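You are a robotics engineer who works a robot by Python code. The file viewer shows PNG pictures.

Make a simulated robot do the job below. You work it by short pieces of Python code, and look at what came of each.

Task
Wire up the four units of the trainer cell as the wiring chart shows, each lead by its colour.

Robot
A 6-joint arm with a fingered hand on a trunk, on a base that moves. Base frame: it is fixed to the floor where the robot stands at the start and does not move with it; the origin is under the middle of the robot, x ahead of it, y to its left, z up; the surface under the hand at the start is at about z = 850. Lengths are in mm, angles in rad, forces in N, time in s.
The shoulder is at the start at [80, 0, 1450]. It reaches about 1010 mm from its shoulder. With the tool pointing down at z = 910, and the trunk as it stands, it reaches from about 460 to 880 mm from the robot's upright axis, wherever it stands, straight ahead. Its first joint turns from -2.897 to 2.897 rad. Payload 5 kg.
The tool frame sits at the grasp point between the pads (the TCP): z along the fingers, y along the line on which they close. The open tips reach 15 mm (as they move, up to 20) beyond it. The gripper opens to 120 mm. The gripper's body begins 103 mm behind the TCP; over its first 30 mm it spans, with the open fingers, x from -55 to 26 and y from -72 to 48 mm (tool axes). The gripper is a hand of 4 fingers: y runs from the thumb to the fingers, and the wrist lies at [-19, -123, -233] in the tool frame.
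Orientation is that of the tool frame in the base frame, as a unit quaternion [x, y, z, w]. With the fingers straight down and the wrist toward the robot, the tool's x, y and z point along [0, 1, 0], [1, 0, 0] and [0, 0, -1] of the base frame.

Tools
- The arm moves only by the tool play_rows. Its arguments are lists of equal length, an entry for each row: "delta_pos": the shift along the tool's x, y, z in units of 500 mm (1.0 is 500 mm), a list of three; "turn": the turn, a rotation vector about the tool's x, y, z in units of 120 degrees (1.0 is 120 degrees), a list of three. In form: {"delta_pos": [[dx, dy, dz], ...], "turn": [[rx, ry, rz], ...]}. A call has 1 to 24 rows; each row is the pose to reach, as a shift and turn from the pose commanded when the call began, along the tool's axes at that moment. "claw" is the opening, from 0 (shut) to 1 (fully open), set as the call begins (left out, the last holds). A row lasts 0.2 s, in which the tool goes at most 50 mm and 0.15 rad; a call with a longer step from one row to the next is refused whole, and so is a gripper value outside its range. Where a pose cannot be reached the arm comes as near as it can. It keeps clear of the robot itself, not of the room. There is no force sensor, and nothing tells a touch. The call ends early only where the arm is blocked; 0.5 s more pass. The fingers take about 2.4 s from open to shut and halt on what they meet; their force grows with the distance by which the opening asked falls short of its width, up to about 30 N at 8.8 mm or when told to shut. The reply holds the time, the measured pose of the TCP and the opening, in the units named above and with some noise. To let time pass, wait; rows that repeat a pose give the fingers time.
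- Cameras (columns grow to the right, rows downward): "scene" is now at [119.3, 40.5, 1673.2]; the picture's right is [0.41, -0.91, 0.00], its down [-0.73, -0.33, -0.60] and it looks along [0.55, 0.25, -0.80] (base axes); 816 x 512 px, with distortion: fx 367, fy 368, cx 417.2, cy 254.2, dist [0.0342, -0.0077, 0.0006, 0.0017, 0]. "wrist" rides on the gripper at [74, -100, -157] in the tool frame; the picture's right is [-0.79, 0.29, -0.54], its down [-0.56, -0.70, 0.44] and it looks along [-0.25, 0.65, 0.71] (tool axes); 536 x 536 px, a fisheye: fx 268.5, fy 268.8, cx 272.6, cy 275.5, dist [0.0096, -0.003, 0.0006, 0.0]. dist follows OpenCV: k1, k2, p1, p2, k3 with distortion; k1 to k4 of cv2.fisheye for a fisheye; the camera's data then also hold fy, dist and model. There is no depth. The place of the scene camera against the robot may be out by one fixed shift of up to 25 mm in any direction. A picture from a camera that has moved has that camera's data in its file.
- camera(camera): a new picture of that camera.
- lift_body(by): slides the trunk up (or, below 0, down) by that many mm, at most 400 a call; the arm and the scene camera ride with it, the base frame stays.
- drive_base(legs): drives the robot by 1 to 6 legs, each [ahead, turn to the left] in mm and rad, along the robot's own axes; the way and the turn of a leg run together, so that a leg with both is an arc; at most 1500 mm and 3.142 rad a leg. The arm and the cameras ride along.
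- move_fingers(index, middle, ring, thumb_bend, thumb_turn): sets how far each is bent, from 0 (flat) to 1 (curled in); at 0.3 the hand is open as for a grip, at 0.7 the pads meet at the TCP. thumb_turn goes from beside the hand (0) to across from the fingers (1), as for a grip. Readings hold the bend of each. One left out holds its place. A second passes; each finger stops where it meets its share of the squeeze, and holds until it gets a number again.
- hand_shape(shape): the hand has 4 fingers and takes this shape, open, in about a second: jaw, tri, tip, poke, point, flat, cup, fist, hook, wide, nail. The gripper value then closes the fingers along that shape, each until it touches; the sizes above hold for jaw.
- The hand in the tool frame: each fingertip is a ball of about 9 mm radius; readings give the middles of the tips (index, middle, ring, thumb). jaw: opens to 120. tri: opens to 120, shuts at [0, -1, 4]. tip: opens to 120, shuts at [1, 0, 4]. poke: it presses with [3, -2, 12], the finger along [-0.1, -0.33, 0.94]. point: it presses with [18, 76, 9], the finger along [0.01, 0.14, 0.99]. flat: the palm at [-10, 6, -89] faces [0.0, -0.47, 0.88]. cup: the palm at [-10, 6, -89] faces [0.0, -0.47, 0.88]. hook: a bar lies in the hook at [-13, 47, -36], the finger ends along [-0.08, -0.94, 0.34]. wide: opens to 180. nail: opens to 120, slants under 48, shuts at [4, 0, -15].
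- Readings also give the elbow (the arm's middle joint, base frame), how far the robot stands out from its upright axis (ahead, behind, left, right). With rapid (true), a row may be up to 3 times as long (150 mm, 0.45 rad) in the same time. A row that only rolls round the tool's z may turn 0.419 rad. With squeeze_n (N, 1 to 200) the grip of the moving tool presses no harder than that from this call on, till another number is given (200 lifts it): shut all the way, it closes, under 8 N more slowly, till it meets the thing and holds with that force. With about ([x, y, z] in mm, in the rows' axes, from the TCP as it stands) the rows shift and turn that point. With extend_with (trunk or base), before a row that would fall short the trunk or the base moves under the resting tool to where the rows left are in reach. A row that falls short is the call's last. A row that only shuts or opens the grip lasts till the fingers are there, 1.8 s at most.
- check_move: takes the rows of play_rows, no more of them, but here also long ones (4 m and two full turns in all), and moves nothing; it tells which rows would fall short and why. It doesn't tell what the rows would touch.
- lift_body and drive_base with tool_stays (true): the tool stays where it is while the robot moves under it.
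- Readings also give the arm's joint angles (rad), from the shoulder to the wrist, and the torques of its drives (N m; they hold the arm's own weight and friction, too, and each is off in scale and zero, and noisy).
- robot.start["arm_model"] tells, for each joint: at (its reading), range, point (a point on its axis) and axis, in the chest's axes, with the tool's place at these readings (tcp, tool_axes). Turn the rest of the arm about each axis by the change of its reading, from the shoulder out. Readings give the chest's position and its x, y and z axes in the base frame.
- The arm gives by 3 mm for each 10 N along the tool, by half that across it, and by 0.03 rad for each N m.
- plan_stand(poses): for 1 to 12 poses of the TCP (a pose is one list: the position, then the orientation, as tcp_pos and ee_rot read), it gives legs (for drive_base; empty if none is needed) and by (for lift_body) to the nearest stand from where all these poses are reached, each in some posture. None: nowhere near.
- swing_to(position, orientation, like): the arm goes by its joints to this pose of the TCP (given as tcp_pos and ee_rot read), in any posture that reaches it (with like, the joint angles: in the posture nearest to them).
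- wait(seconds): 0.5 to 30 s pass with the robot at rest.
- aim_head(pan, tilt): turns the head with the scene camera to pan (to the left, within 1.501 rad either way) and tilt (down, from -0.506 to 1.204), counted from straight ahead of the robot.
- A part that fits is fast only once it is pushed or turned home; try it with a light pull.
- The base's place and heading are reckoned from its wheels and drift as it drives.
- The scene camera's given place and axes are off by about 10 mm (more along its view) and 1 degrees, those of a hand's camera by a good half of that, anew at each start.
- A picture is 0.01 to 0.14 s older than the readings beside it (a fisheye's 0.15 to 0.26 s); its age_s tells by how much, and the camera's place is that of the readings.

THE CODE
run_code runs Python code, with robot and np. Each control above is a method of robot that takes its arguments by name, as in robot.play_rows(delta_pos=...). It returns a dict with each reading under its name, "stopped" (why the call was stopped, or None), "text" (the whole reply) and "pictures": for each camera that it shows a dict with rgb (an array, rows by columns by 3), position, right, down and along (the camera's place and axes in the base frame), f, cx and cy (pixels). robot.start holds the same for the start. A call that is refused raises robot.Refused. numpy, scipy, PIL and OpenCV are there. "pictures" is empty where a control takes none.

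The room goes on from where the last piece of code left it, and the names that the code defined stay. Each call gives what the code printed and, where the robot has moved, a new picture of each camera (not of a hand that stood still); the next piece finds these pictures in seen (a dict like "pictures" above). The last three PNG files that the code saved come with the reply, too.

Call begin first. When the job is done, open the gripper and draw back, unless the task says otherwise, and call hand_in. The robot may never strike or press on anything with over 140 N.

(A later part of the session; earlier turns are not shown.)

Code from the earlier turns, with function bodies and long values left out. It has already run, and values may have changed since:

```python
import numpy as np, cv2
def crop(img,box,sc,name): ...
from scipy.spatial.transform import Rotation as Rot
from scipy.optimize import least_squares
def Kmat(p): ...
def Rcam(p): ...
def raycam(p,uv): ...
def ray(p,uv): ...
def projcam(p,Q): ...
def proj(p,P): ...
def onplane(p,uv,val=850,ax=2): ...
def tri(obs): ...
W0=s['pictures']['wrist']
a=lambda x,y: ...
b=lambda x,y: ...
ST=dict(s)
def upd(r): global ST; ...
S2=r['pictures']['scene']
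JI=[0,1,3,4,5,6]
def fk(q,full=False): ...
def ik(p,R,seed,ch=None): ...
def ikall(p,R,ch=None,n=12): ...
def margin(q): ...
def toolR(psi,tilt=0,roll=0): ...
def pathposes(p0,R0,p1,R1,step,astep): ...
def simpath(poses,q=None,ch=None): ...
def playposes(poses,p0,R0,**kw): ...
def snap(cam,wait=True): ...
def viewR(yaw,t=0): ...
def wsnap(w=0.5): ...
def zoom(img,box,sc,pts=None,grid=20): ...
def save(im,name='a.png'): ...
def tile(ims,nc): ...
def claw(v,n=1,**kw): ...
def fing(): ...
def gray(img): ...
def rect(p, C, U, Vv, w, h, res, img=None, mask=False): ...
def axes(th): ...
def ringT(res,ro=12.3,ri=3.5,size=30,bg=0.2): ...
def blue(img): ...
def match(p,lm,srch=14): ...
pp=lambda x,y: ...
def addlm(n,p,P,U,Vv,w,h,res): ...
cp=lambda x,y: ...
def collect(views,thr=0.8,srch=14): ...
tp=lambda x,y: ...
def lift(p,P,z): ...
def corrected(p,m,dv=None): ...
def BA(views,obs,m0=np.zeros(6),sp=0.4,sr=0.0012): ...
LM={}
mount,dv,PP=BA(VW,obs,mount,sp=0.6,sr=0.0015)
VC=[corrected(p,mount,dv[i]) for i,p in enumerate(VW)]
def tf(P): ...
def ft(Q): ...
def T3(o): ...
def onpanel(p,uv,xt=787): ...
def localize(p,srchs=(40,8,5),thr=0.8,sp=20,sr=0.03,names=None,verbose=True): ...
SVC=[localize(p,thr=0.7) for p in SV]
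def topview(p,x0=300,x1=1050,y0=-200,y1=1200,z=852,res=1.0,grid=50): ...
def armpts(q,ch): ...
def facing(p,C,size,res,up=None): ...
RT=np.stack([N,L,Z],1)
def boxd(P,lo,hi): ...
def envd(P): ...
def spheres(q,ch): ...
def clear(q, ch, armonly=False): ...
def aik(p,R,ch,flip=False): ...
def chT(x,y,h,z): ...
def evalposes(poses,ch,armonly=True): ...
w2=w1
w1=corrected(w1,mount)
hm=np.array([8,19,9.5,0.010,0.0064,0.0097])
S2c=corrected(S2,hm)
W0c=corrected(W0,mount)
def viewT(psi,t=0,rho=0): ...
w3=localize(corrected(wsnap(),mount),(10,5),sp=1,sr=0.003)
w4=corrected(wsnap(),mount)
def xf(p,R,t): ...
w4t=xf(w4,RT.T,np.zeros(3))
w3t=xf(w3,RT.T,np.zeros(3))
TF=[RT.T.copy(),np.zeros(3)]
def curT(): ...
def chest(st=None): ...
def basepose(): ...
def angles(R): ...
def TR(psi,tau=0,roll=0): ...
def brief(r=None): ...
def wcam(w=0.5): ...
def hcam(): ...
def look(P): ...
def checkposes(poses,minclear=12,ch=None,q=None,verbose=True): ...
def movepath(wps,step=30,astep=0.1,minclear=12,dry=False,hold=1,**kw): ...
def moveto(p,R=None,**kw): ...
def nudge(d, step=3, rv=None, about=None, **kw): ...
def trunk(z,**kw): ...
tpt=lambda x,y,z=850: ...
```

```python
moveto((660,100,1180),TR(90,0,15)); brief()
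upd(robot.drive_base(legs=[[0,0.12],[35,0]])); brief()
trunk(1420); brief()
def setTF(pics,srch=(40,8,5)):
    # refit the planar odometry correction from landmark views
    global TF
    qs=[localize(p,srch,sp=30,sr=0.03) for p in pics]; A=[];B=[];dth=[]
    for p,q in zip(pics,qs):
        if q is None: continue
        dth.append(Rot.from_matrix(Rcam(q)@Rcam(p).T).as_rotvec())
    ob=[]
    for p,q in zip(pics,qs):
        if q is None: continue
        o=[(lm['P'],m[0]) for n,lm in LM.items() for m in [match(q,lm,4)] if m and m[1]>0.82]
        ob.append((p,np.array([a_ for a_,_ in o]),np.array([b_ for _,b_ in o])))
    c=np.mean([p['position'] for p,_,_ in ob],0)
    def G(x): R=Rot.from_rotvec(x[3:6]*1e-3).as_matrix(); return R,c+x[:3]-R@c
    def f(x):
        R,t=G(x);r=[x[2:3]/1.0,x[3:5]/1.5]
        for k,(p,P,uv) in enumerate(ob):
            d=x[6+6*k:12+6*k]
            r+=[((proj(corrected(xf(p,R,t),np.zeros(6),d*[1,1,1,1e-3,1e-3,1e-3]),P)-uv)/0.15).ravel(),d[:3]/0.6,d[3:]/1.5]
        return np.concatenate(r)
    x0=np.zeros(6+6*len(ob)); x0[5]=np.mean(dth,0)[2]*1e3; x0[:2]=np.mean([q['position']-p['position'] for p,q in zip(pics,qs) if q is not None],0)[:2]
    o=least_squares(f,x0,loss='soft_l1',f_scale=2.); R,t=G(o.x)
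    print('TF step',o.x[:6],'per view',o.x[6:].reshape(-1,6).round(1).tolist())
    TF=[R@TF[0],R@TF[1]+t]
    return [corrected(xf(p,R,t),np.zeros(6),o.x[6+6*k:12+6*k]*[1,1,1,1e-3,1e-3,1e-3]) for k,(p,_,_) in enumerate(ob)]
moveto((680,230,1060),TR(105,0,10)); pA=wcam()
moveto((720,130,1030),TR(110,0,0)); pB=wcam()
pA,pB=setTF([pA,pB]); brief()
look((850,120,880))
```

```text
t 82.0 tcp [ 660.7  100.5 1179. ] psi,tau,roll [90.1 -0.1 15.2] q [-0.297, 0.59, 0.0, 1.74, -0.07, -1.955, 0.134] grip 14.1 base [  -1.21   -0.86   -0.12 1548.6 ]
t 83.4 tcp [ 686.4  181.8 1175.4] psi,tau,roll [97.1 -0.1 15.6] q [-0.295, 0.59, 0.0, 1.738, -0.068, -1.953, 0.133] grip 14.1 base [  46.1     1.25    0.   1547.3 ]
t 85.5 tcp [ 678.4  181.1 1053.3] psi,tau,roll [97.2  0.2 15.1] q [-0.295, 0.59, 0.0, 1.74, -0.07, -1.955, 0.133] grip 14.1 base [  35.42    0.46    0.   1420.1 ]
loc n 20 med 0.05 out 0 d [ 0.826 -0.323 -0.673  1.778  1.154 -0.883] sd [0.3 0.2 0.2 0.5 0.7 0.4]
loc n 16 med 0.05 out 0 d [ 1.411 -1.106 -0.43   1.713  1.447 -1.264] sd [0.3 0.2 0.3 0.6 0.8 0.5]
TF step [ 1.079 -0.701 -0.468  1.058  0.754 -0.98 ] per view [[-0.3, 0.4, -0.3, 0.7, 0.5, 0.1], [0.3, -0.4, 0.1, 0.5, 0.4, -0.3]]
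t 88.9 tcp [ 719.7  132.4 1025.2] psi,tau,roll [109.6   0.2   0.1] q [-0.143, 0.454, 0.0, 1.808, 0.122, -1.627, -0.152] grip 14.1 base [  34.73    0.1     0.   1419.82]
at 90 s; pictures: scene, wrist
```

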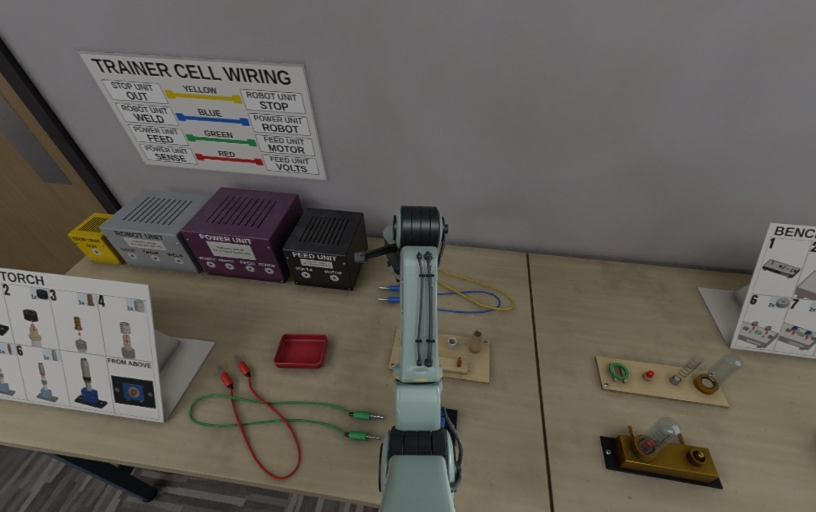

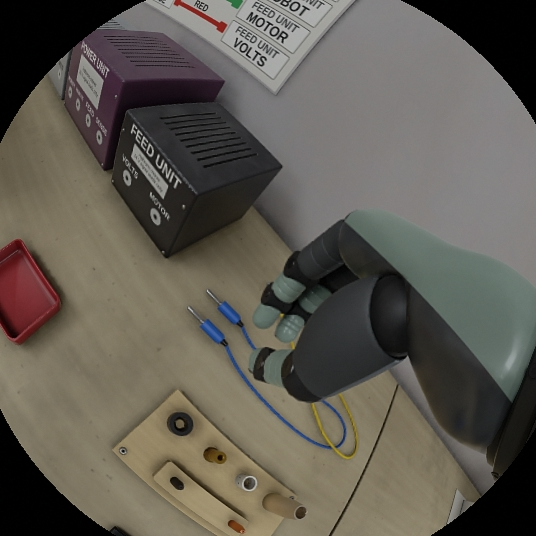

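```python
upd(robot.hand_shape(shape='tip')); claw(0.22); upd(robot.wait(seconds=0.6)); fing()
BL,BR,PL,PR=17.5,7.8,28.5,3.2
def circ(n=12): a=np.arange(n)*2*np.pi/n; return np.cos(a),np.sin(a)
def plugparts(C,d):
    d=d/np.linalg.norm(d);e1=np.cross(d,[0.01,0.02,1]);e1/=np.linalg.norm(e1);e2=np.cross(d,e1);c,s_=circ(16);ring=c[:,None]*e1+s_[:,None]*e2
    mk=lambda prof:np.concatenate([C+d*x+ring*r for x,r in prof])
    return dict(body=mk([(-BL,BR),(BL,BR)]),pin=mk([(BL,PR),(BL+PL-3,PR),(BL+PL-1,2.3),(BL+PL,0.8)]),rel=mk([(-BL,4.5),(-BL-10,3)]))
def hullpx(p,P):
    uv=proj(p,P).astype(np.float32); return uv[cv2.convexHull(uv,returnPoints=False)[:,0]]
def drawplug(p,C,d,half=45,sc=8,extra=None,ctr=None,outline=True):
    u=proj(p,C+d*10 if ctr is None else ctr);x0,y0=int(u[0]-half),int(u[1]-half)
    im=zoom(p['rgb'],(x0,y0,x0+2*half,y0+2*half),sc,extra,grid=10)
    if outline:
        for k,P in plugparts(C,d).items():
            h=hullpx(p,P); cv2.polylines(im,[np.round(((h-[x0,y0]+.5)*sc-.5)*16).astype(np.int32)],True,(0,255,255),1,cv2.LINE_AA,4)
    return im
def colmap(img,col):
    I=img.astype(np.float32);r,g,b_=I[...,0],I[...,1],I[...,2];S=r+g+b_+30
    v={'y':((np.minimum(r,g)-b_)/S-0.09)/0.17,'b':((b_-r)/S+0.0)/0.24,'r':((r-g)/S-0.06)/0.28,'g':((g-np.maximum(r,b_))/S-0.03)/0.14}[col]
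    return np.clip(v,0,1)
def sdist(h,X):
    c=h.mean(0);e=np.roll(h,-1,0)-h;n=np.stack([e[:,1],-e[:,0]],1);n/=np.linalg.norm(n,axis=1,keepdims=True)+1e-9
    n*=np.sign(((h-c)*n).sum(1))[:,None]
    return (X@n.T-(h*n).sum(1)).max(1)
def dirv(psi,el=0): return np.array([np.cos(psi)*np.cos(el),np.sin(psi)*np.cos(el),np.sin(el)])
def fitplug(pics,C,psi,col,z=857.3,verbose=True):
    x=np.array([C[0],C[1],psi],float)
    for it,(mg,soft) in enumerate([(8,2.5),(4,1.0),(3,0.6)]):
        D=[]
        for p in pics:
            h=hullpx(p,plugparts(np.array([x[0],x[1],z]),dirv(np.radians(x[2])))['body'])
            lo=np.floor(h.min(0)-mg).astype(int);hi=np.ceil(h.max(0)+mg).astype(int)
            X=np.stack(np.meshgrid(np.arange(max(lo[0],0),min(hi[0],p['rgb'].shape[1])),np.arange(max(lo[1],0),min(hi[1],p['rgb'].shape[0]))),-1).reshape(-1,2)
            X=X[sdist(h,X)<mg]; D.append((p,X,colmap(p['rgb'],col)[X[:,1],X[:,0]]))
        def f(x): 
            P=plugparts(np.array([x[0],x[1],z]),dirv(np.radians(x[2])))['body']
            return np.concatenate([1/(1+np.exp(np.clip(sdist(hullpx(p,P),X)/soft*2,-30,30)))-m for p,X,m in D])
        o=least_squares(f,x,diff_step=None,jac=lambda x:np.stack([(f(x+e*.05)-f(x-e*.05))/.1 for e in np.eye(3)],1));x=o.x
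    if verbose: print('plug',col,x.round(1),'rms',np.sqrt(np.mean(o.fun**2)).round(2))
    return np.array([x[0],x[1],z]),x[2]
Cy,py=fitplug([w4t],(896,118),75,'y'); fitplug([w3t],(896,118),75,'y')
moveto(Cy+[0,-15,60],TR(py,18,0)); pA=wcam(); brief(); fing()
pAl=localize(pA,(6,4),sp=1,sr=0.002)
Cy,py=fitplug([pA],Cy,py,'y'); Cy1,py1=fitplug([pA],(935,107),75,'y')
save(drawplug(pA,Cy,dirv(np.radians(py)),60,8))
```

```text
tip 25.3 [0.6, 0.93, 0.95, 0.62, 1.0] [[1.4, 23.1, 4.9], [-12.3, -4.7, -54.4], [-32.7, -7.8, -65.1], [-0.3, -23.1, 3.1]]
plug y [893.4 116.3  72.5] rms 0.18
plug y [892.2 115.2  73.5] rms 0.13
t 96.6 tcp [893.2  99.5 922.8] psi,tau,roll [72.6 18.1 -0.3] q [-0.079, 0.698, 0.0, 0.997, 0.005, -0.981, 0.487] grip 25.3 base [  36.39   -0.31    0.   1420.72]
tip 25.3 [0.6, 0.93, 0.95, 0.62, 1.0] [[1.4, 23.1, 4.9], [-12.3, -4.7, -54.4], [-32.7, -7.8, -65.1], [-0.3, -23.1, 3.1]]
too few 0
plug y [893.7 120.1  72.4] rms 0.35
plug y [930.8 105.4  73.8] rms 0.15
at 97 s; pictures: scene, wrist, a.png
```

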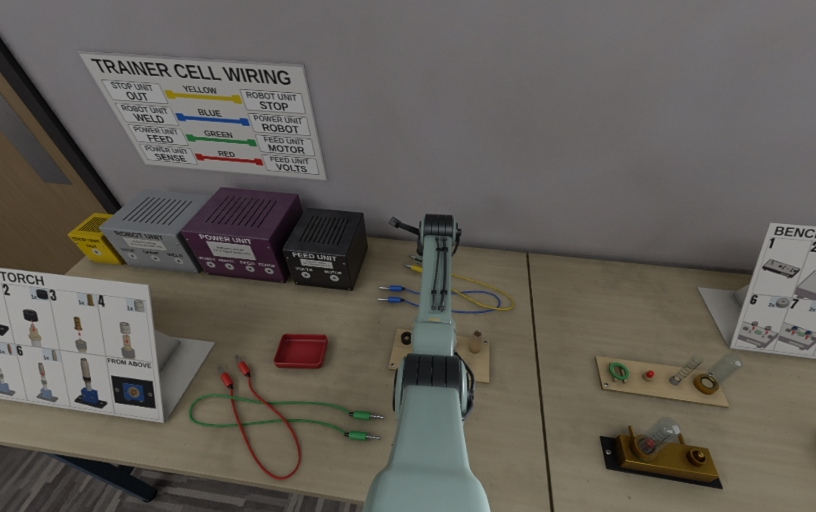

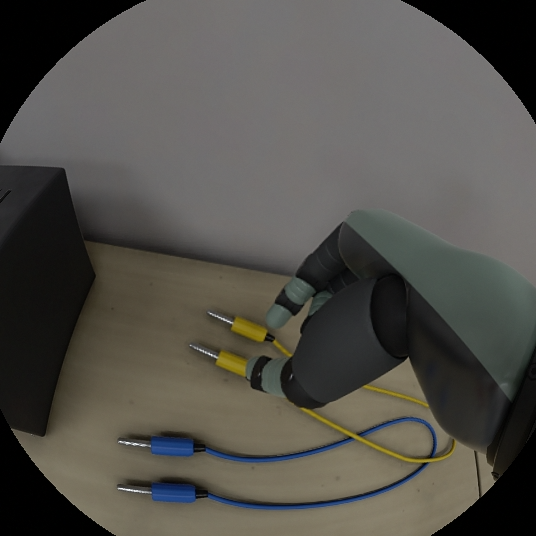

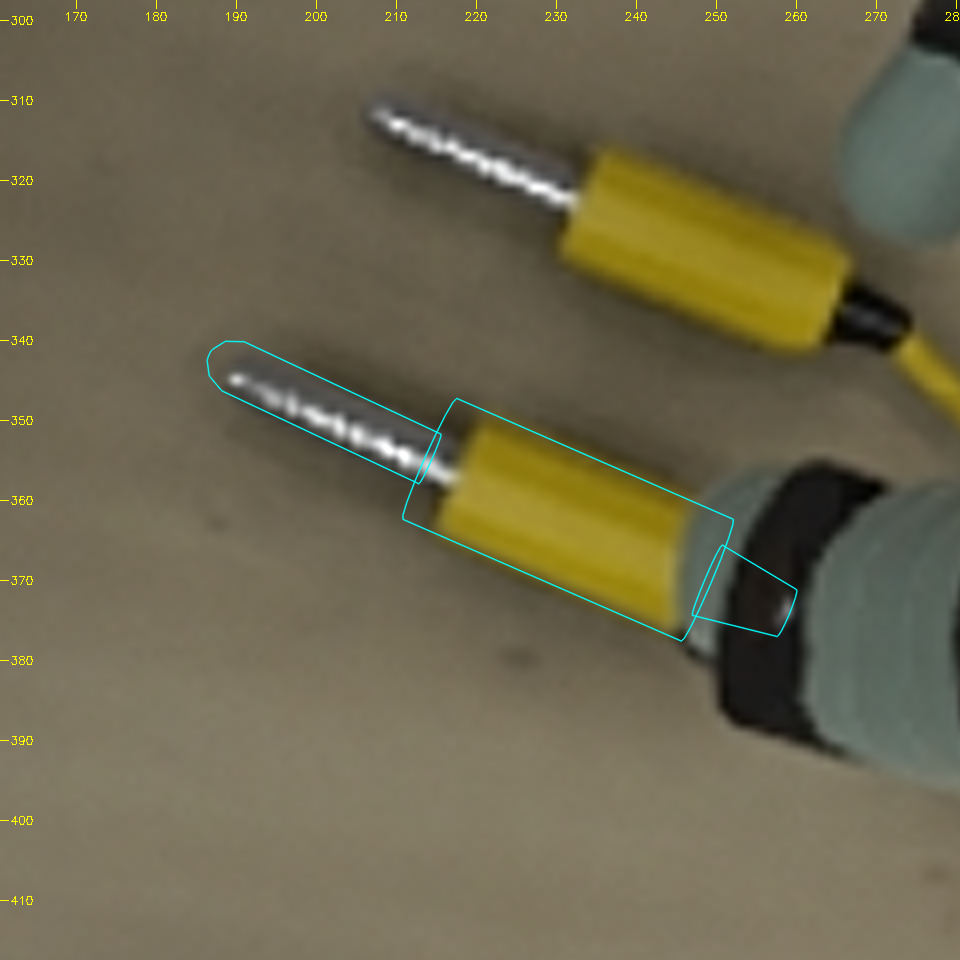

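```python
Cy=np.array([893.2,116.2,857.3]);py=72.6
pp_=curT()[0]
for d in [(0,0,-5),(0,0,-2),(0,0,1),(0,0,1),(0,0,1),(1,0,0),(1,0,0),(-1,0,0),(-1,0,0),(0,1,0),(0,1,0),(0,-1,0),(0,-1,0)]:
    nudge(d); a1=curT()[0]; upd(robot.wait(seconds=0.8)); a2=curT()[0]
    print(d,(a1-pp_).round(1),(a2-pp_).round(1),angles(curT()[1]).round(1),ST['joint torques']); pp_=a2
```

```text
(0, 0, -5) [-0.3  2.2 -8. ] [-0.6  2.1 -7.6] [72.6 18.2 -0.3] [0.38, 28.54, 0.84, 11.5, 0.09, 1.5, -0.11]
(0, 0, -2) [ 0.4 -0.7 -1.7] [ 0.4 -0.7 -1.6] [72.6 18.2 -0.3] [-0.14, 28.21, 0.49, 11.36, 0.05, 1.4, -0.04]
(0, 0, 1) [-0.5  0.6  0.4] [-0.5  0.6  0.5] [72.6 18.2 -0.3] [0.26, 28.37, 0.25, 11.54, 0.1, 1.43, -0.03]
(0, 0, 1) [0.1 0.2 1.2] [ 0.4 -0.2  0.9] [72.6 18.2 -0.3] [0.23, 28.78, 0.29, 11.37, 0.07, 1.4, -0.07]
(0, 0, 1) [ 0.  -0.   0.8] [-0.2 -0.2  1. ] [72.6 18.2 -0.3] [0.39, 28.21, 0.58, 11.63, 0.12, 1.45, -0.02]
(1, 0, 0) [ 2.2 -1.6 -0.8] [ 2.1 -1.7 -0.9] [72.6 18.2 -0.3] [0.1, 28.15, 0.6, 11.53, 0.08, 1.43, -0.07]
(1, 0, 0) [0.9 0.2 0.9] [0.8 0.2 0.9] [72.6 18.2 -0.3] [0.57, 28.35, 0.38, 11.53, 0.07, 1.42, 0.03]
(-1, 0, 0) [-0.8  0.3 -1.1] [-0.8  0.3 -1.1] [72.6 18.2 -0.3] [0.38, 28.77, 0.39, 11.25, 0.06, 1.47, -0.09]
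(-1, 0, 0) [ 0.1 -0.   0.1] [0. 0. 0.] [72.6 18.2 -0.3] [0.71, 28.62, 0.73, 11.14, 0.06, 1.45, -0.08]
(0, 1, 0) [-0.3  2.5 -0.1] [-0.3  2.5 -0.1] [72.6 18.2 -0.3] [0.36, 28.41, 0.43, 11.27, 0.06, 1.46, -0.04]
(0, 1, 0) [-1.4  0.2  1.8] [-1.3  0.3  1.8] [72.6 18.2 -0.3] [0.54, 28.92, 0.85, 11.18, 0.02, 1.49, -0.12]
(0, -1, 0) [ 0.6 -0.6 -0.8] [ 0.6 -0.7 -0.7] [72.6 18.2 -0.3] [0.65, 28.17, 0.66, 11.16, 0.1, 1.45, -0.06]
(0, -1, 0) [-0.1 -0.9  0.3] [-0.  -0.9  0.4] [72.6 18.2 -0.3] [0.11, 28.26, 0.65, 11.55, 0.03, 1.48, -0.09]
at 114 s; pictures: scene, wrist
```

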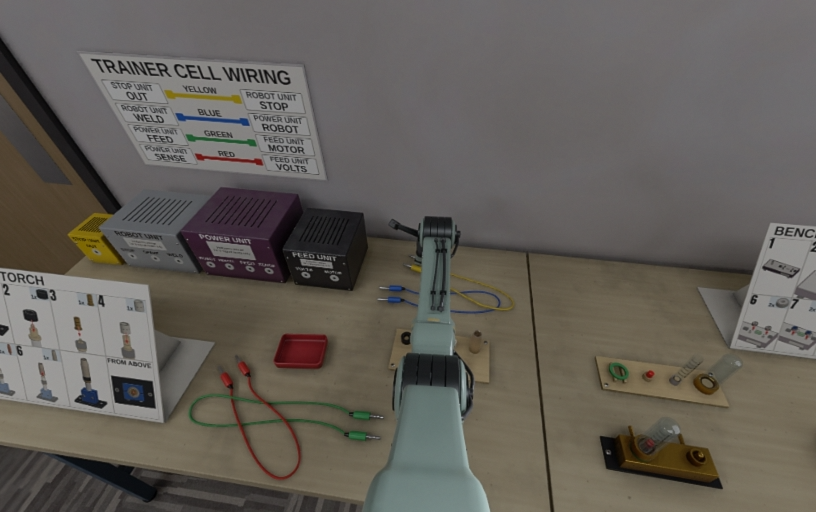

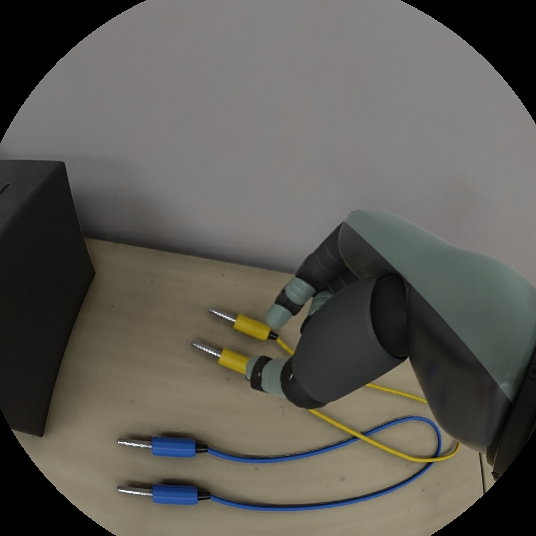

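```python
def scatter(d,n,step,hold=0):
    cum=np.zeros(3);E=[]
    for k in range(n):
        dd=np.array(d,float)*(1 if k%2==0 else -1); nudge(dd,step=step); cum+=dd
        E.append(curT()[0]-cum)
    E=np.array(E); print(d,step,'mean',E.mean(0).round(1),'sd',E.std(0).round(2))
scatter((0,0,0),8,3); scatter((0,0.3,0),8,3); scatter((0,3,0),8,3); scatter((0,10,0),8,2); scatter((0,10,0),8,10)
brief()
```

```text
(0, 0, 0) 3 mean [893.9 101.  916.2] sd [0.   0.   0.05]
(0, 0.3, 0) 3 mean [893.5 101.4 916. ] sd [0.56 0.5  0.55]
(0, 3, 0) 3 mean [893.7 100.8 916.2] sd [0.66 0.82 0.92]
(0, 10, 0) 2 mean [893.4 101.1 916.3] sd [0.89 0.99 1.01]
(0, 10, 0) 10 mean [893.7 101.  916.5] sd [0.87 1.1  0.61]
t 138.7 tcp [894.5  99.8 916.6] psi,tau,roll [72.6 18.2 -0.3] q [-0.079, 0.703, 0.0, 0.972, 0.007, -0.962, 0.487] grip 25.3 base [  35.74   -1.54    0.   1420.22]
at 139 s; pictures: scene, wrist
```

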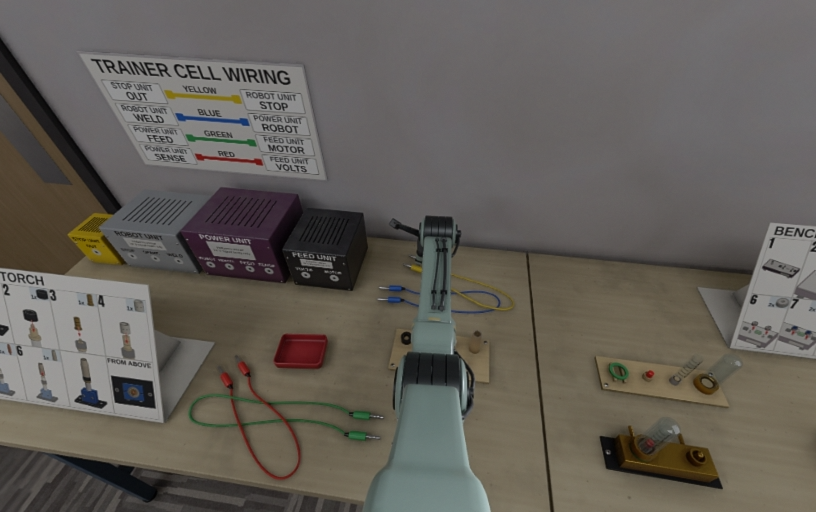

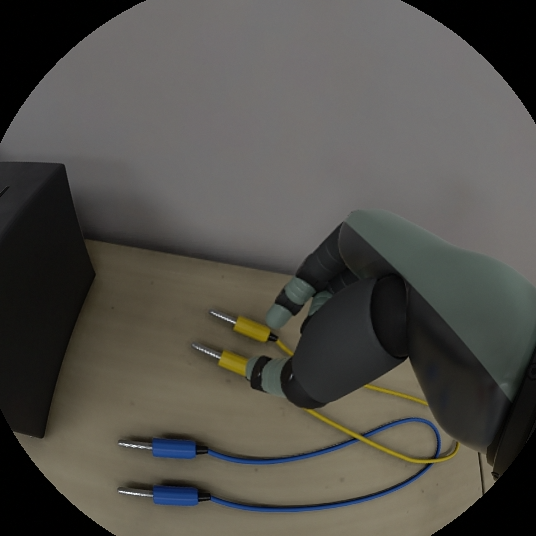

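```python
CM={}
def odomT(): return np.array(ST['tcp_pos'],float),Rot.from_quat(ST['ee_rot']).as_matrix()
def cmreset(): p,R=odomT(); CM.update(p=p,R=R,v=4.0,vr=1.0)
def cmupd(dist,ang,free=True):
    if not free: return
    p,R=odomT(); sd=0.55+0.25*np.log1p(dist)
    if np.linalg.norm(p-CM['p'])>8: cmreset(); return
    CM['v']+=0.01+(dist*0.003)**2; k=CM['v']/(CM['v']+sd**2); CM['p']=CM['p']+k*(p-CM['p']); CM['v']*=1-k
    if ang>1e-4:
        CM['vr']+=0.1; k=CM['vr']/(CM['vr']+1); CM['R']=Rot.from_rotvec(k*Rot.from_matrix(R@CM['R'].T).as_rotvec()).as_matrix()@CM['R']; CM['vr']*=1-k
def cmdT(): return TF[0]@CM['p']+TF[1],TF[0]@CM['R']
def movepath(wps,step=30,astep=0.1,minclear=12,dry=False,hold=1,free=True,**kw):
    p0,R0=cmdT();poses=[];pa,Ra=p0,R0
    for p1,R1 in wps:
        p1=np.array(p1,float);R1=Ra if R1 is None else R1
        poses+=pathposes(pa,Ra,p1,R1,step,astep);pa,Ra=p1,R1
    if not checkposes(poses,minclear,verbose=dry): return False
    if dry: return True
    ok=playposes(poses+[poses[-1]]*hold,p0,R0,**kw)
    if not ok: cmreset(); return False
    CM['p']=TF[0].T@(pa-TF[1]);CM['R']=TF[0].T@Ra
    cmupd(np.linalg.norm(pa-p0),np.linalg.norm(Rot.from_matrix(R0.T@Ra).as_rotvec()),free)
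    return True
def rel(d,**kw): return moveto(cmdT()[0]+np.array(d,float),None,**kw)
def trunk(z,**kw):
    upd(robot.lift_body(by=float(z-ST['chest position'][2]),**kw)); upd(robot.wait(seconds=0.8)); cmreset()
def drive(legs,**kw):
    upd(robot.drive_base(legs=[[float(a_),float(b_)] for a_,b_ in legs],**kw)); upd(robot.wait(seconds=1.5)); cmreset()
cmreset()
PC=np.array([0.7,0,4.2])
claw(0.18); upd(robot.wait(seconds=0.5)); fing()
def grasp_pose(C,psi,tau,back=1.0,z=859.3):
    R=TR(psi,tau,0); P=np.array([C[0],C[1],z])-dirv(np.radians(psi))*back; return P-R@PC,R
Pg,Rg=grasp_pose(Cy,py,18)
moveto(Pg+[0,0,35],Rg,step=10); moveto(Pg+[0,0,20],Rg,step=5); brief()
pA=wcam(); save(drawplug(pA,Cy,dirv(np.radians(py)),50,8))
```

```text
tip 20.6 [0.61, 0.93, 0.95, 0.63, 1.0] [[0.6, 20.1, 5.3], [-12.3, -3.7, -56.2], [-33.1, -7.9, -66.2], [0.6, -20.7, 4.0]]
t 142.3 tcp [892.7 114.2 881.7] psi,tau,roll [72.7 17.9  0.3] q [-0.101, 0.714, 0.0, 0.857, -0.014, -0.866, 0.517] grip 20.6 base [  35.8    -1.05    0.   1420.22]
at 143 s; pictures: scene, wrist, a.png
```

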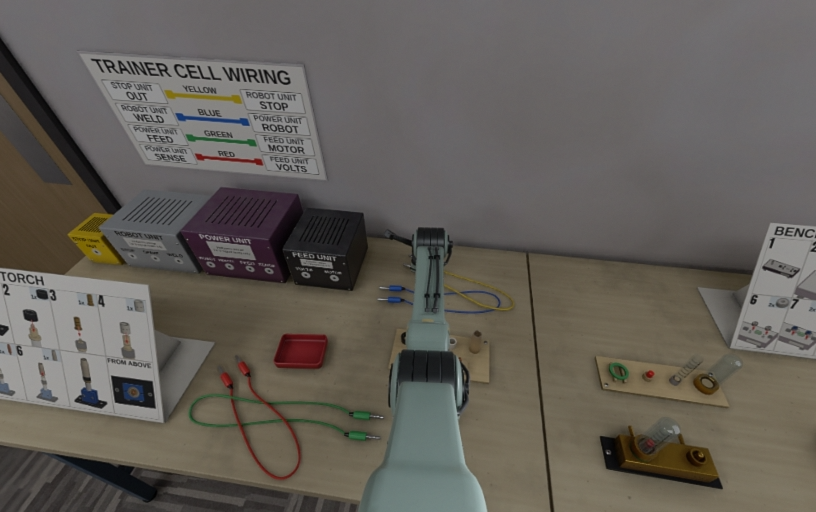

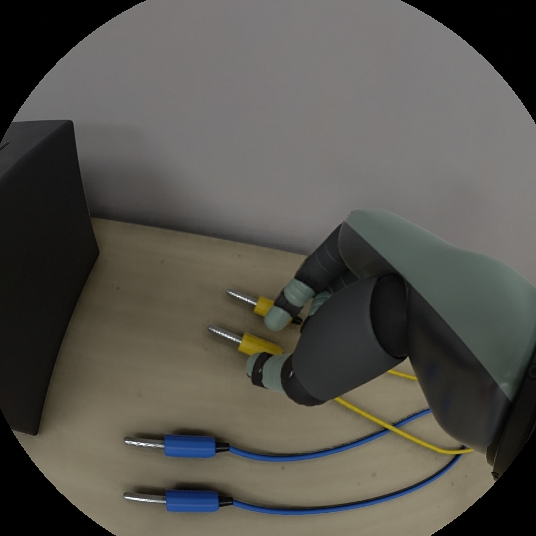

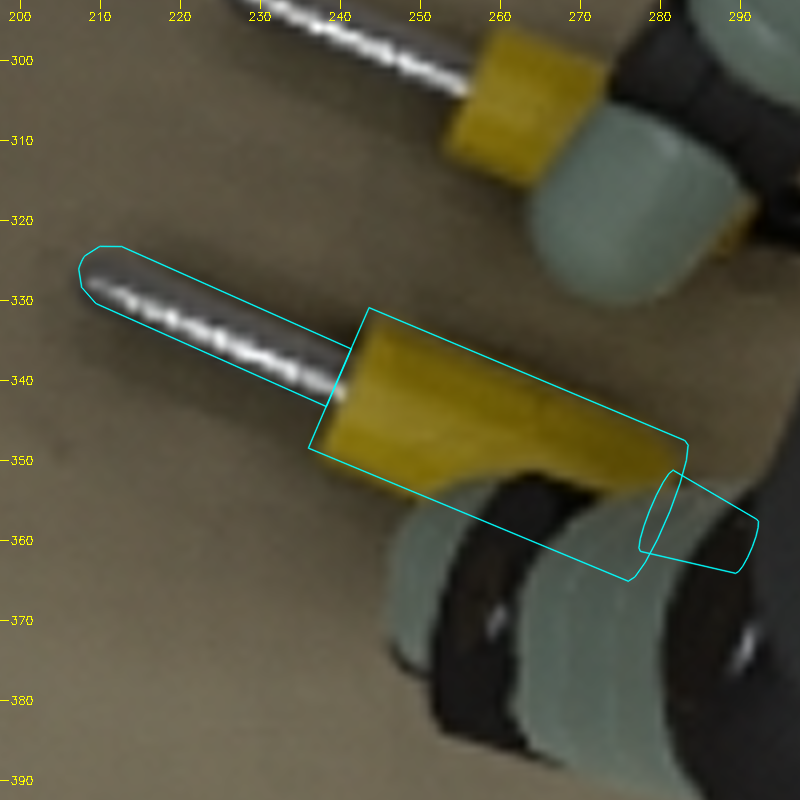

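```python
BL=17.0
moveto(Pg+[0,0,6],Rg,step=4); moveto(Pg+[0,0,0],Rg,step=2); brief(); print(Pg)
pA=wcam(); ims=[drawplug(pA,Cy,dirv(np.radians(py)),50,7)]
fing()
claw(0.0,n=3); upd(robot.wait(seconds=0.6)); fing(); brief()
pA=wcam(); ims.append(drawplug(pA,Cy,dirv(np.radians(py)),50,7))
save(tile(ims,2))
```

```text
t 144.8 tcp [891.5 113.7 864.8] psi,tau,roll [72.7 18.1  0.3] q [-0.099, 0.724, 0.0, 0.785, -0.012, -0.805, 0.515] grip 20.7 base [  35.29   -1.08    0.   1420.22]
[892.314 113.372 863.078]
tip 20.7 [0.61, 0.93, 0.95, 0.63, 1.0] [[0.6, 20.1, 5.3], [-12.3, -3.7, -56.2], [-33.1, -7.9, -66.2], [0.6, -20.7, 4.0]]
tip 7.7 [0.67, 1.0, 1.0, 0.67, 1.0] [[2.7, 12.6, 5.5], [-11.6, -2.2, -69.0], [-33.2, -5.5, -78.2], [0.2, -14.2, 2.9]]
t 147.6 tcp [891.2 113.7 864.8] psi,tau,roll [72.6 18.1 -0.4] q [-0.099, 0.717, 0.0, 0.796, -0.012, -0.798, 0.515] grip 7.7 base [  35.68   -1.23    0.   1420.82]
at 148 s; pictures: scene, wrist, a.png
```

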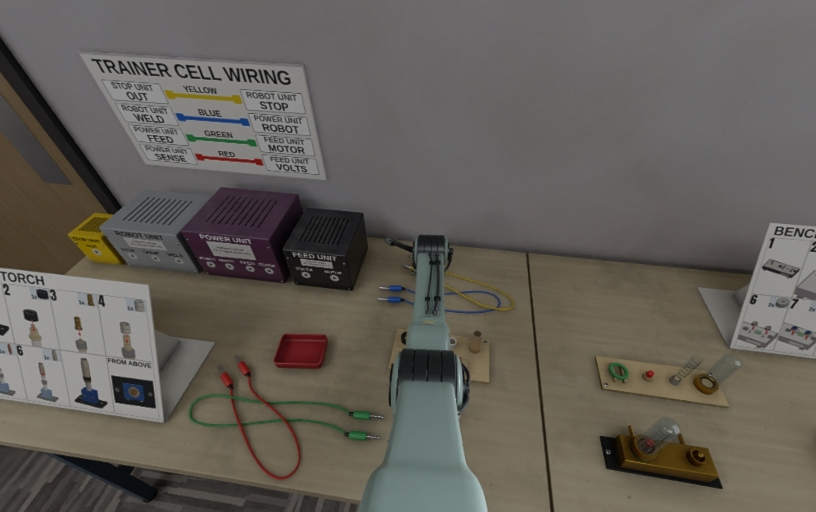

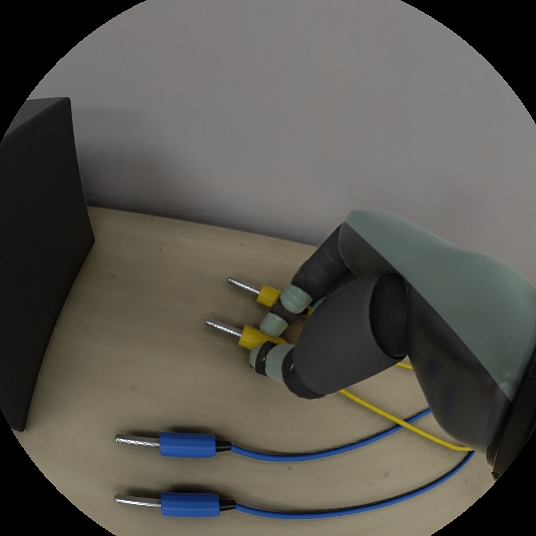

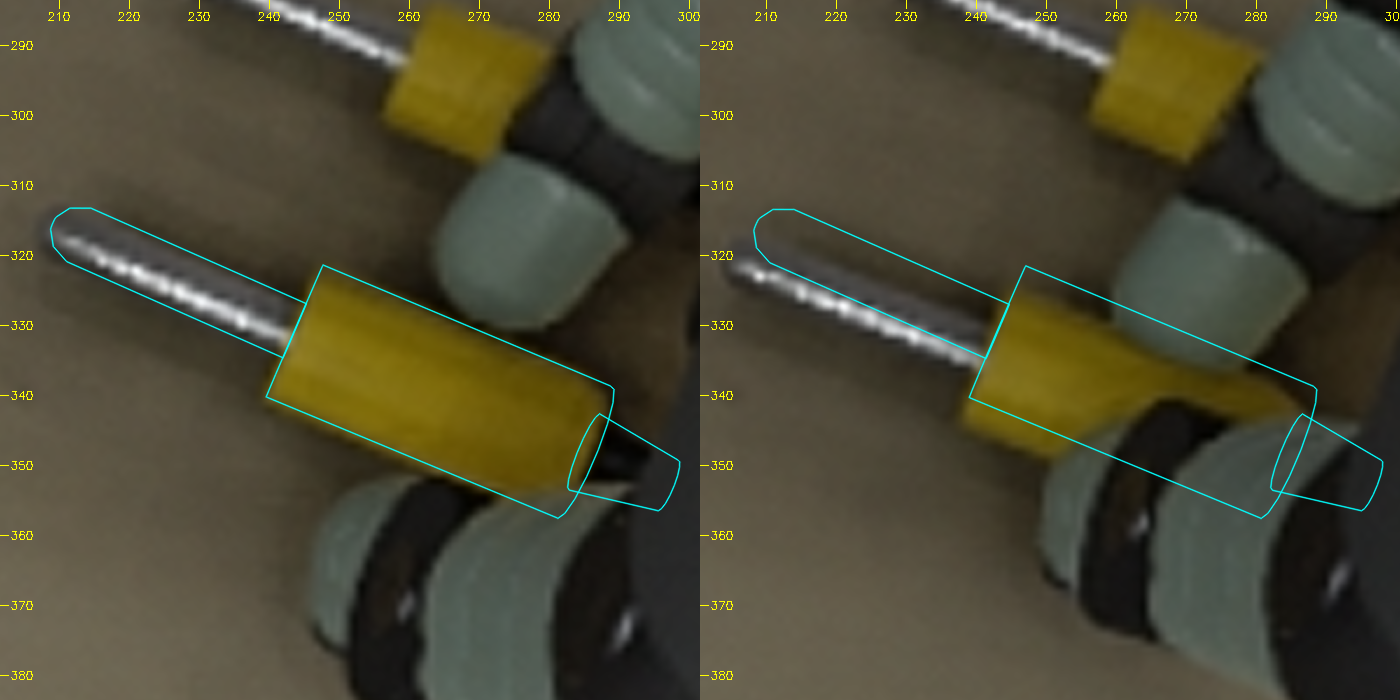

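```python
def toolcam(p,st=None):
    # camera expressed in the tool frame
    st=st or p['st']; R=TF[0]@Rot.from_quat(st['ee_rot']).as_matrix(); t=TF[0]@np.array(st['tcp_pos'],float)+TF[1]
    return xf(p,R.T,-R.T@t)
rel((0,0,12),step=4); upd(robot.wait(seconds=1)); fing(); brief()
pB=wcam()
save(tile([zoom(p['rgb'],(195,280,305,390),7,grid=10) for p in (pA,pB)],2))
```

```text
tip 9.3 [0.67, 1.0, 1.0, 0.67, 1.0] [[1.6, 12.8, 5.6], [-11.2, -2.4, -69.7], [-33.6, -4.8, -77.7], [0.7, -14.0, 2.7]]
t 150.1 tcp [891.7 112.2 877. ] psi,tau,roll [72.6 18.1 -0.2] q [-0.099, 0.707, 0.0, 0.85, -0.012, -0.843, 0.515] grip 9.3 base [  35.6    -0.21    0.   1420.22]
at 151 s; pictures: scene, wrist, a.png
```

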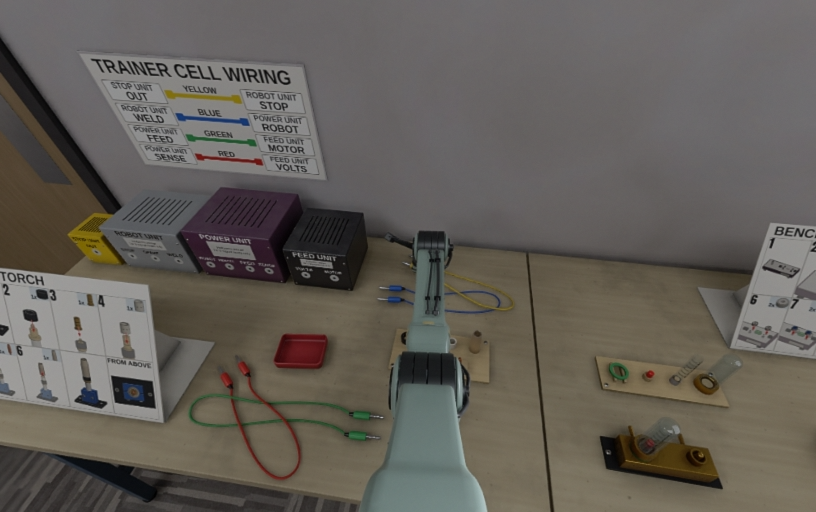

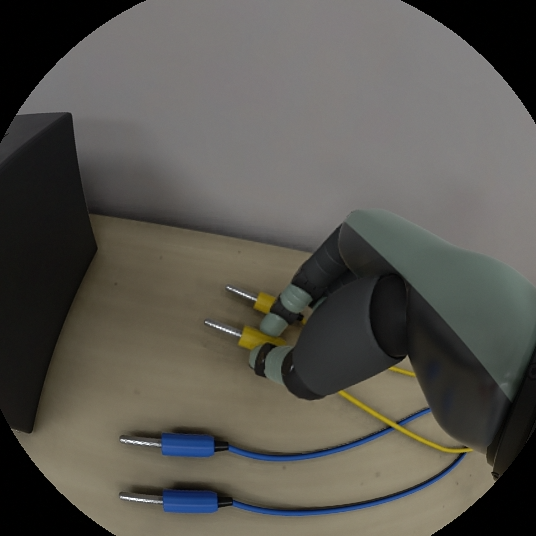

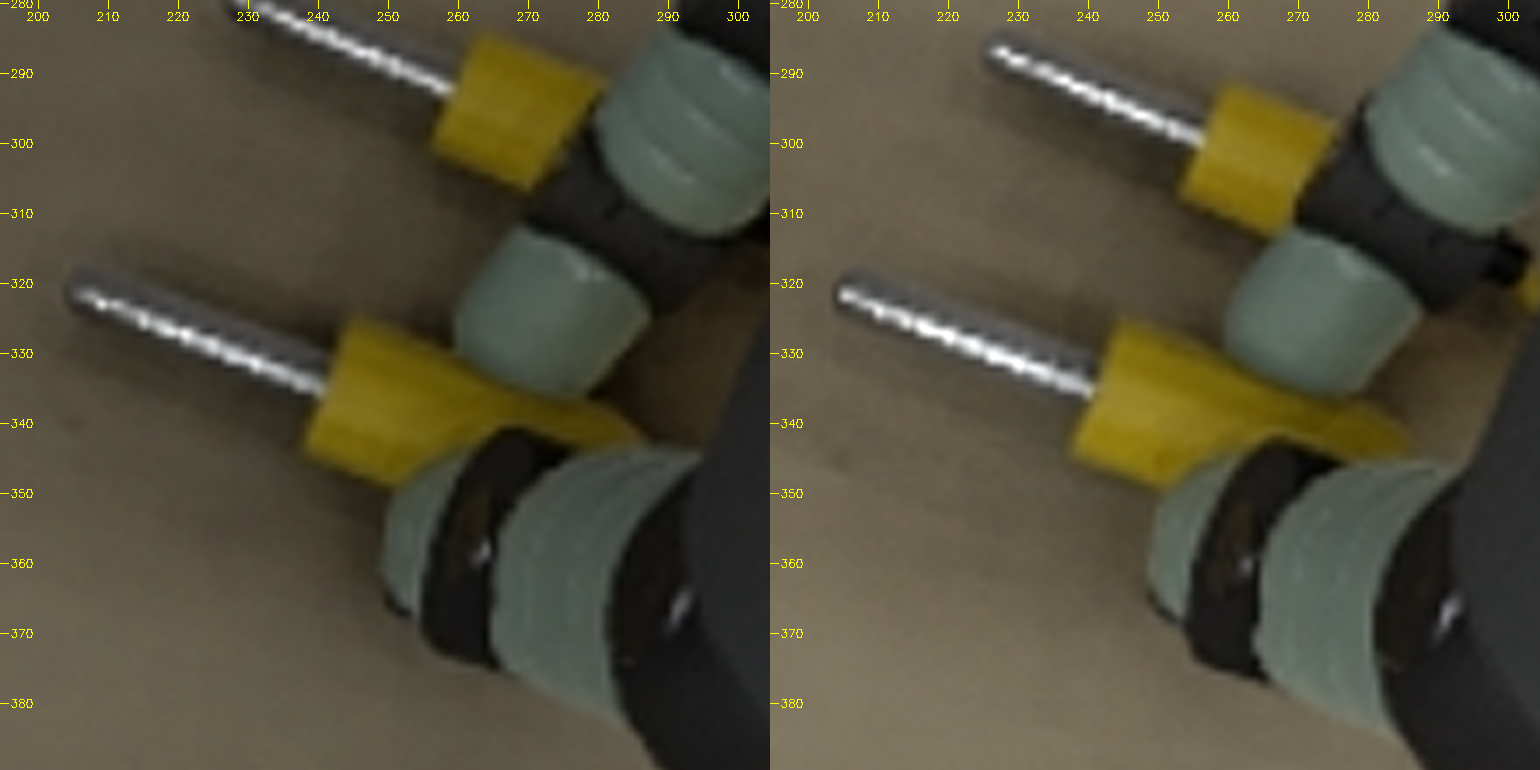

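```python
rel((0,0,-11),step=3); brief()
claw(0.19,n=3); upd(robot.wait(seconds=0.6)); fing()
for k in range(6):
    rel((0,0,-1.0),step=2,free=False); print(cmdT()[0].round(1),curT()[0].round(1),angles(curT()[1]).round(1),ST['joint torques'],ST['fingertips'][0],ST['fingertips'][3])
    if curT()[0][2]-cmdT()[0][2]>2.2: break
pA=wcam(); save(drawplug(pA,Cy,dirv(np.radians(py)),50,7))
```

```text
t 151.8 tcp [891.  113.9 865.1] psi,tau,roll [72.6 18.1 -0.4] q [-0.099, 0.714, 0.0, 0.803, -0.012, -0.803, 0.515] grip 9.2 base [  35.5    -0.2     0.   1420.22]
tip 21.0 [0.61, 0.93, 0.95, 0.63, 1.0] [[0.8, 22.1, 5.3], [-11.1, -4.4, -56.2], [-33.2, -9.5, -65.6], [-0.2, -22.9, 4.3]]
[891.8 113.3 863.9] [890.9 111.3 864.3] [72.6 18.1 -0.2] [0.89, 26.93, 0.56, 10.94, -0.12, 1.4, -0.17] [0.8, 22.1, 5.3] [0.3, -20.4, 2.0]
[891.8 113.3 862.9] [890.9 112.1 865.1] [72.6 18.1 -0.2] [0.59, 25.78, 0.47, 9.56, -0.02, 1.05, -0.11] [0.8, 22.1, 5.3] [-1.5, -21.1, 2.5]
at 156 s; pictures: scene, wrist, a.png
```

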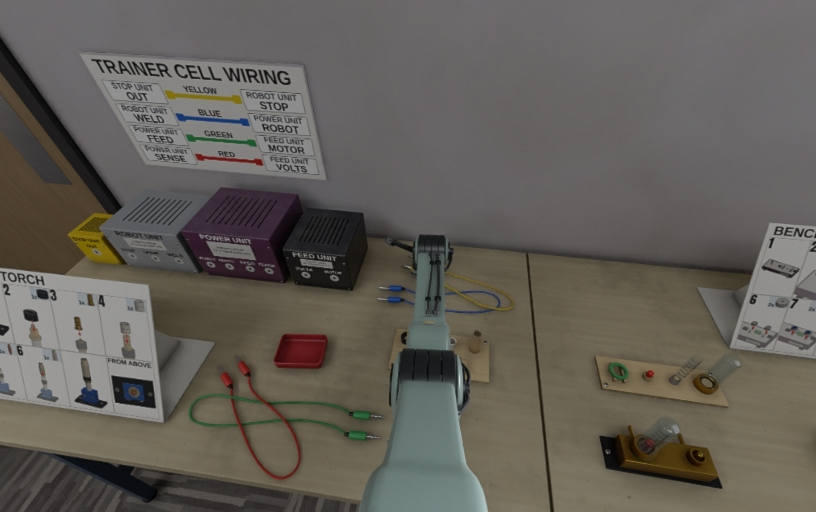

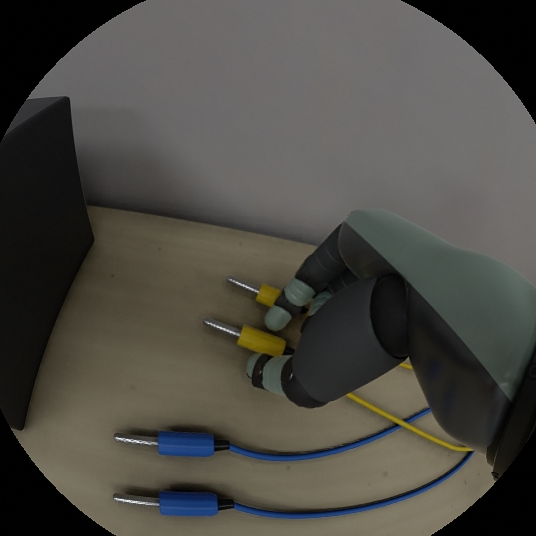

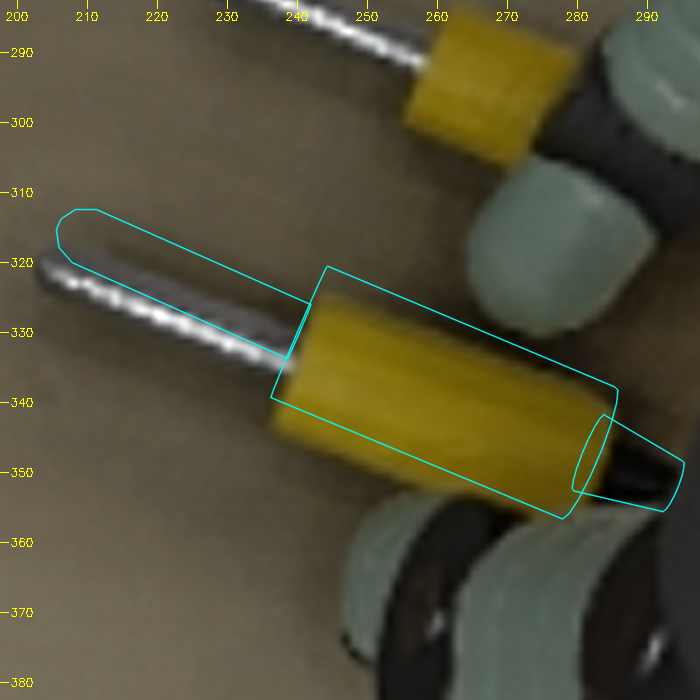

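```python
def torq(n=3):
    T=[ST['joint torques']]
    for k in range(n-1): upd(robot.wait(seconds=0.5)); T.append(ST['joint torques'])
    return np.mean(T,0)[JI]
TSD=np.array([0.22,0.22,0.13,0.05,0.04,0.04])
def force(t0,t1,pt=None):
    pts,ax,tp_,tR=armpts(np.array(ST['joint angles']),chest())
    P=tp_ if pt is None else pt; J=np.cross(ax,(P-pts)/1000)
    return np.linalg.lstsq(J/TSD[:,None],-(t1-t0)/TSD,rcond=None)[0]
rel((-0.8,0.5,1.5),step=2,free=False)
claw(0.0,n=3); upd(robot.wait(seconds=0.6)); fing()
rel((0,0,25),step=4); fing()
pA=wcam()
p,R=cmdT(); moveto(p+[0,0,6],TR(py,38,0),step=5,astep=0.05); brief()
t0=torq(); pA2=wcam()
ims=[zoom(pA2['rgb'],(195,290,305,380),5,grid=10)]
for k in range(20):
    rel((0,0,-1.5),step=2,free=False); F=force(t0,torq(2)); print(curT()[0].round(1),F.round(1),ST['grip_width'])
    if F[2]>2.5 or curT()[0][2]<870: break
pB=wcam(); ims.append(zoom(pB['rgb'],(195,290,305,380),5,grid=10))
rel((0,0,15),step=3); pC=wcam(); ims.append(zoom(pC['rgb'],(195,290,305,380),5,grid=10)); fing()
save(tile(ims,3))
```

```text
tip 7.6 [0.68, 1.0, 1.0, 0.67, 1.0] [[2.1, 11.7, 5.0], [-11.2, -3.1, -68.8], [-33.2, -4.8, -76.4], [-0.1, -13.7, 3.0]]
tip 8.3 [0.67, 1.0, 1.0, 0.67, 1.0] [[2.1, 11.7, 5.0], [-10.5, -2.6, -71.4], [-33.2, -4.1, -77.8], [-0.1, -14.8, 2.7]]
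t 162.8 tcp [891.4 113.4 894.9] psi,tau,roll [72.5 38.1 -0.3] q [0.002, 0.627, 0.0, 0.918, 0.445, -0.737, 0.326] grip 8.3 base [  36.03    0.03    0.   1419.82]
[891.6 113.8 894.4] [ 0.2  0.  -0. ] 8.3
[891.4 114.1 892.4] [-0.3 -0.4  0.2] 8.3
[891.3 114.6 890.7] [-0.3 -0.3 -0. ] 8.3
[891.  112.3 889.6] [ 0.1 -0.  -0.1] 8.3
[890.2 112.3 887.2] [-0.2 -0.2  0.2] 8.3
[890.3 113.2 886.6] [ 0.8  0.2 -0.9] 8.3
[891.1 112.7 884.5] [-0.5 -0.2  0.4] 8.3
[890.2 114.5 883.3] [ 0.1 -0.2 -0.1] 8.3
[889.7 113.1 882.1] [ 0.2 -0.1 -0.3] 8.3
[889.8 112.7 879.1] [ 0.3  0.  -0.6] 8.3
[890.7 113.6 878.1] [ 0.6  0.2 -0.6] 9.5
[891.3 113.1 876.9] [-0.3 -0.3  0.3] 9.3
[889.5 113.5 874.8] [-0.2 -0.3  0.2] 9.3
[890.4 112.9 873.4] [-0.7 -0.3  0.7] 9.8
[890.8 112.7 873.4] [ 0.6 -0.1 -0.2] 9.8
[890.5 113.3 870.2] [-0.2 -0.3  0.1] 9.8
[890.7 112.7 869.1] [ 0.2 -0.   0.1] 9.8
tip 9.8 [0.67, 1.0, 1.0, 0.67, 1.0] [[3.3, 13.1, 4.0], [-11.6, -3.7, -70.5], [-33.2, -4.1, -77.8], [1.1, -13.8, 3.1]]
at 185 s; pictures: scene, wrist, a.png
```

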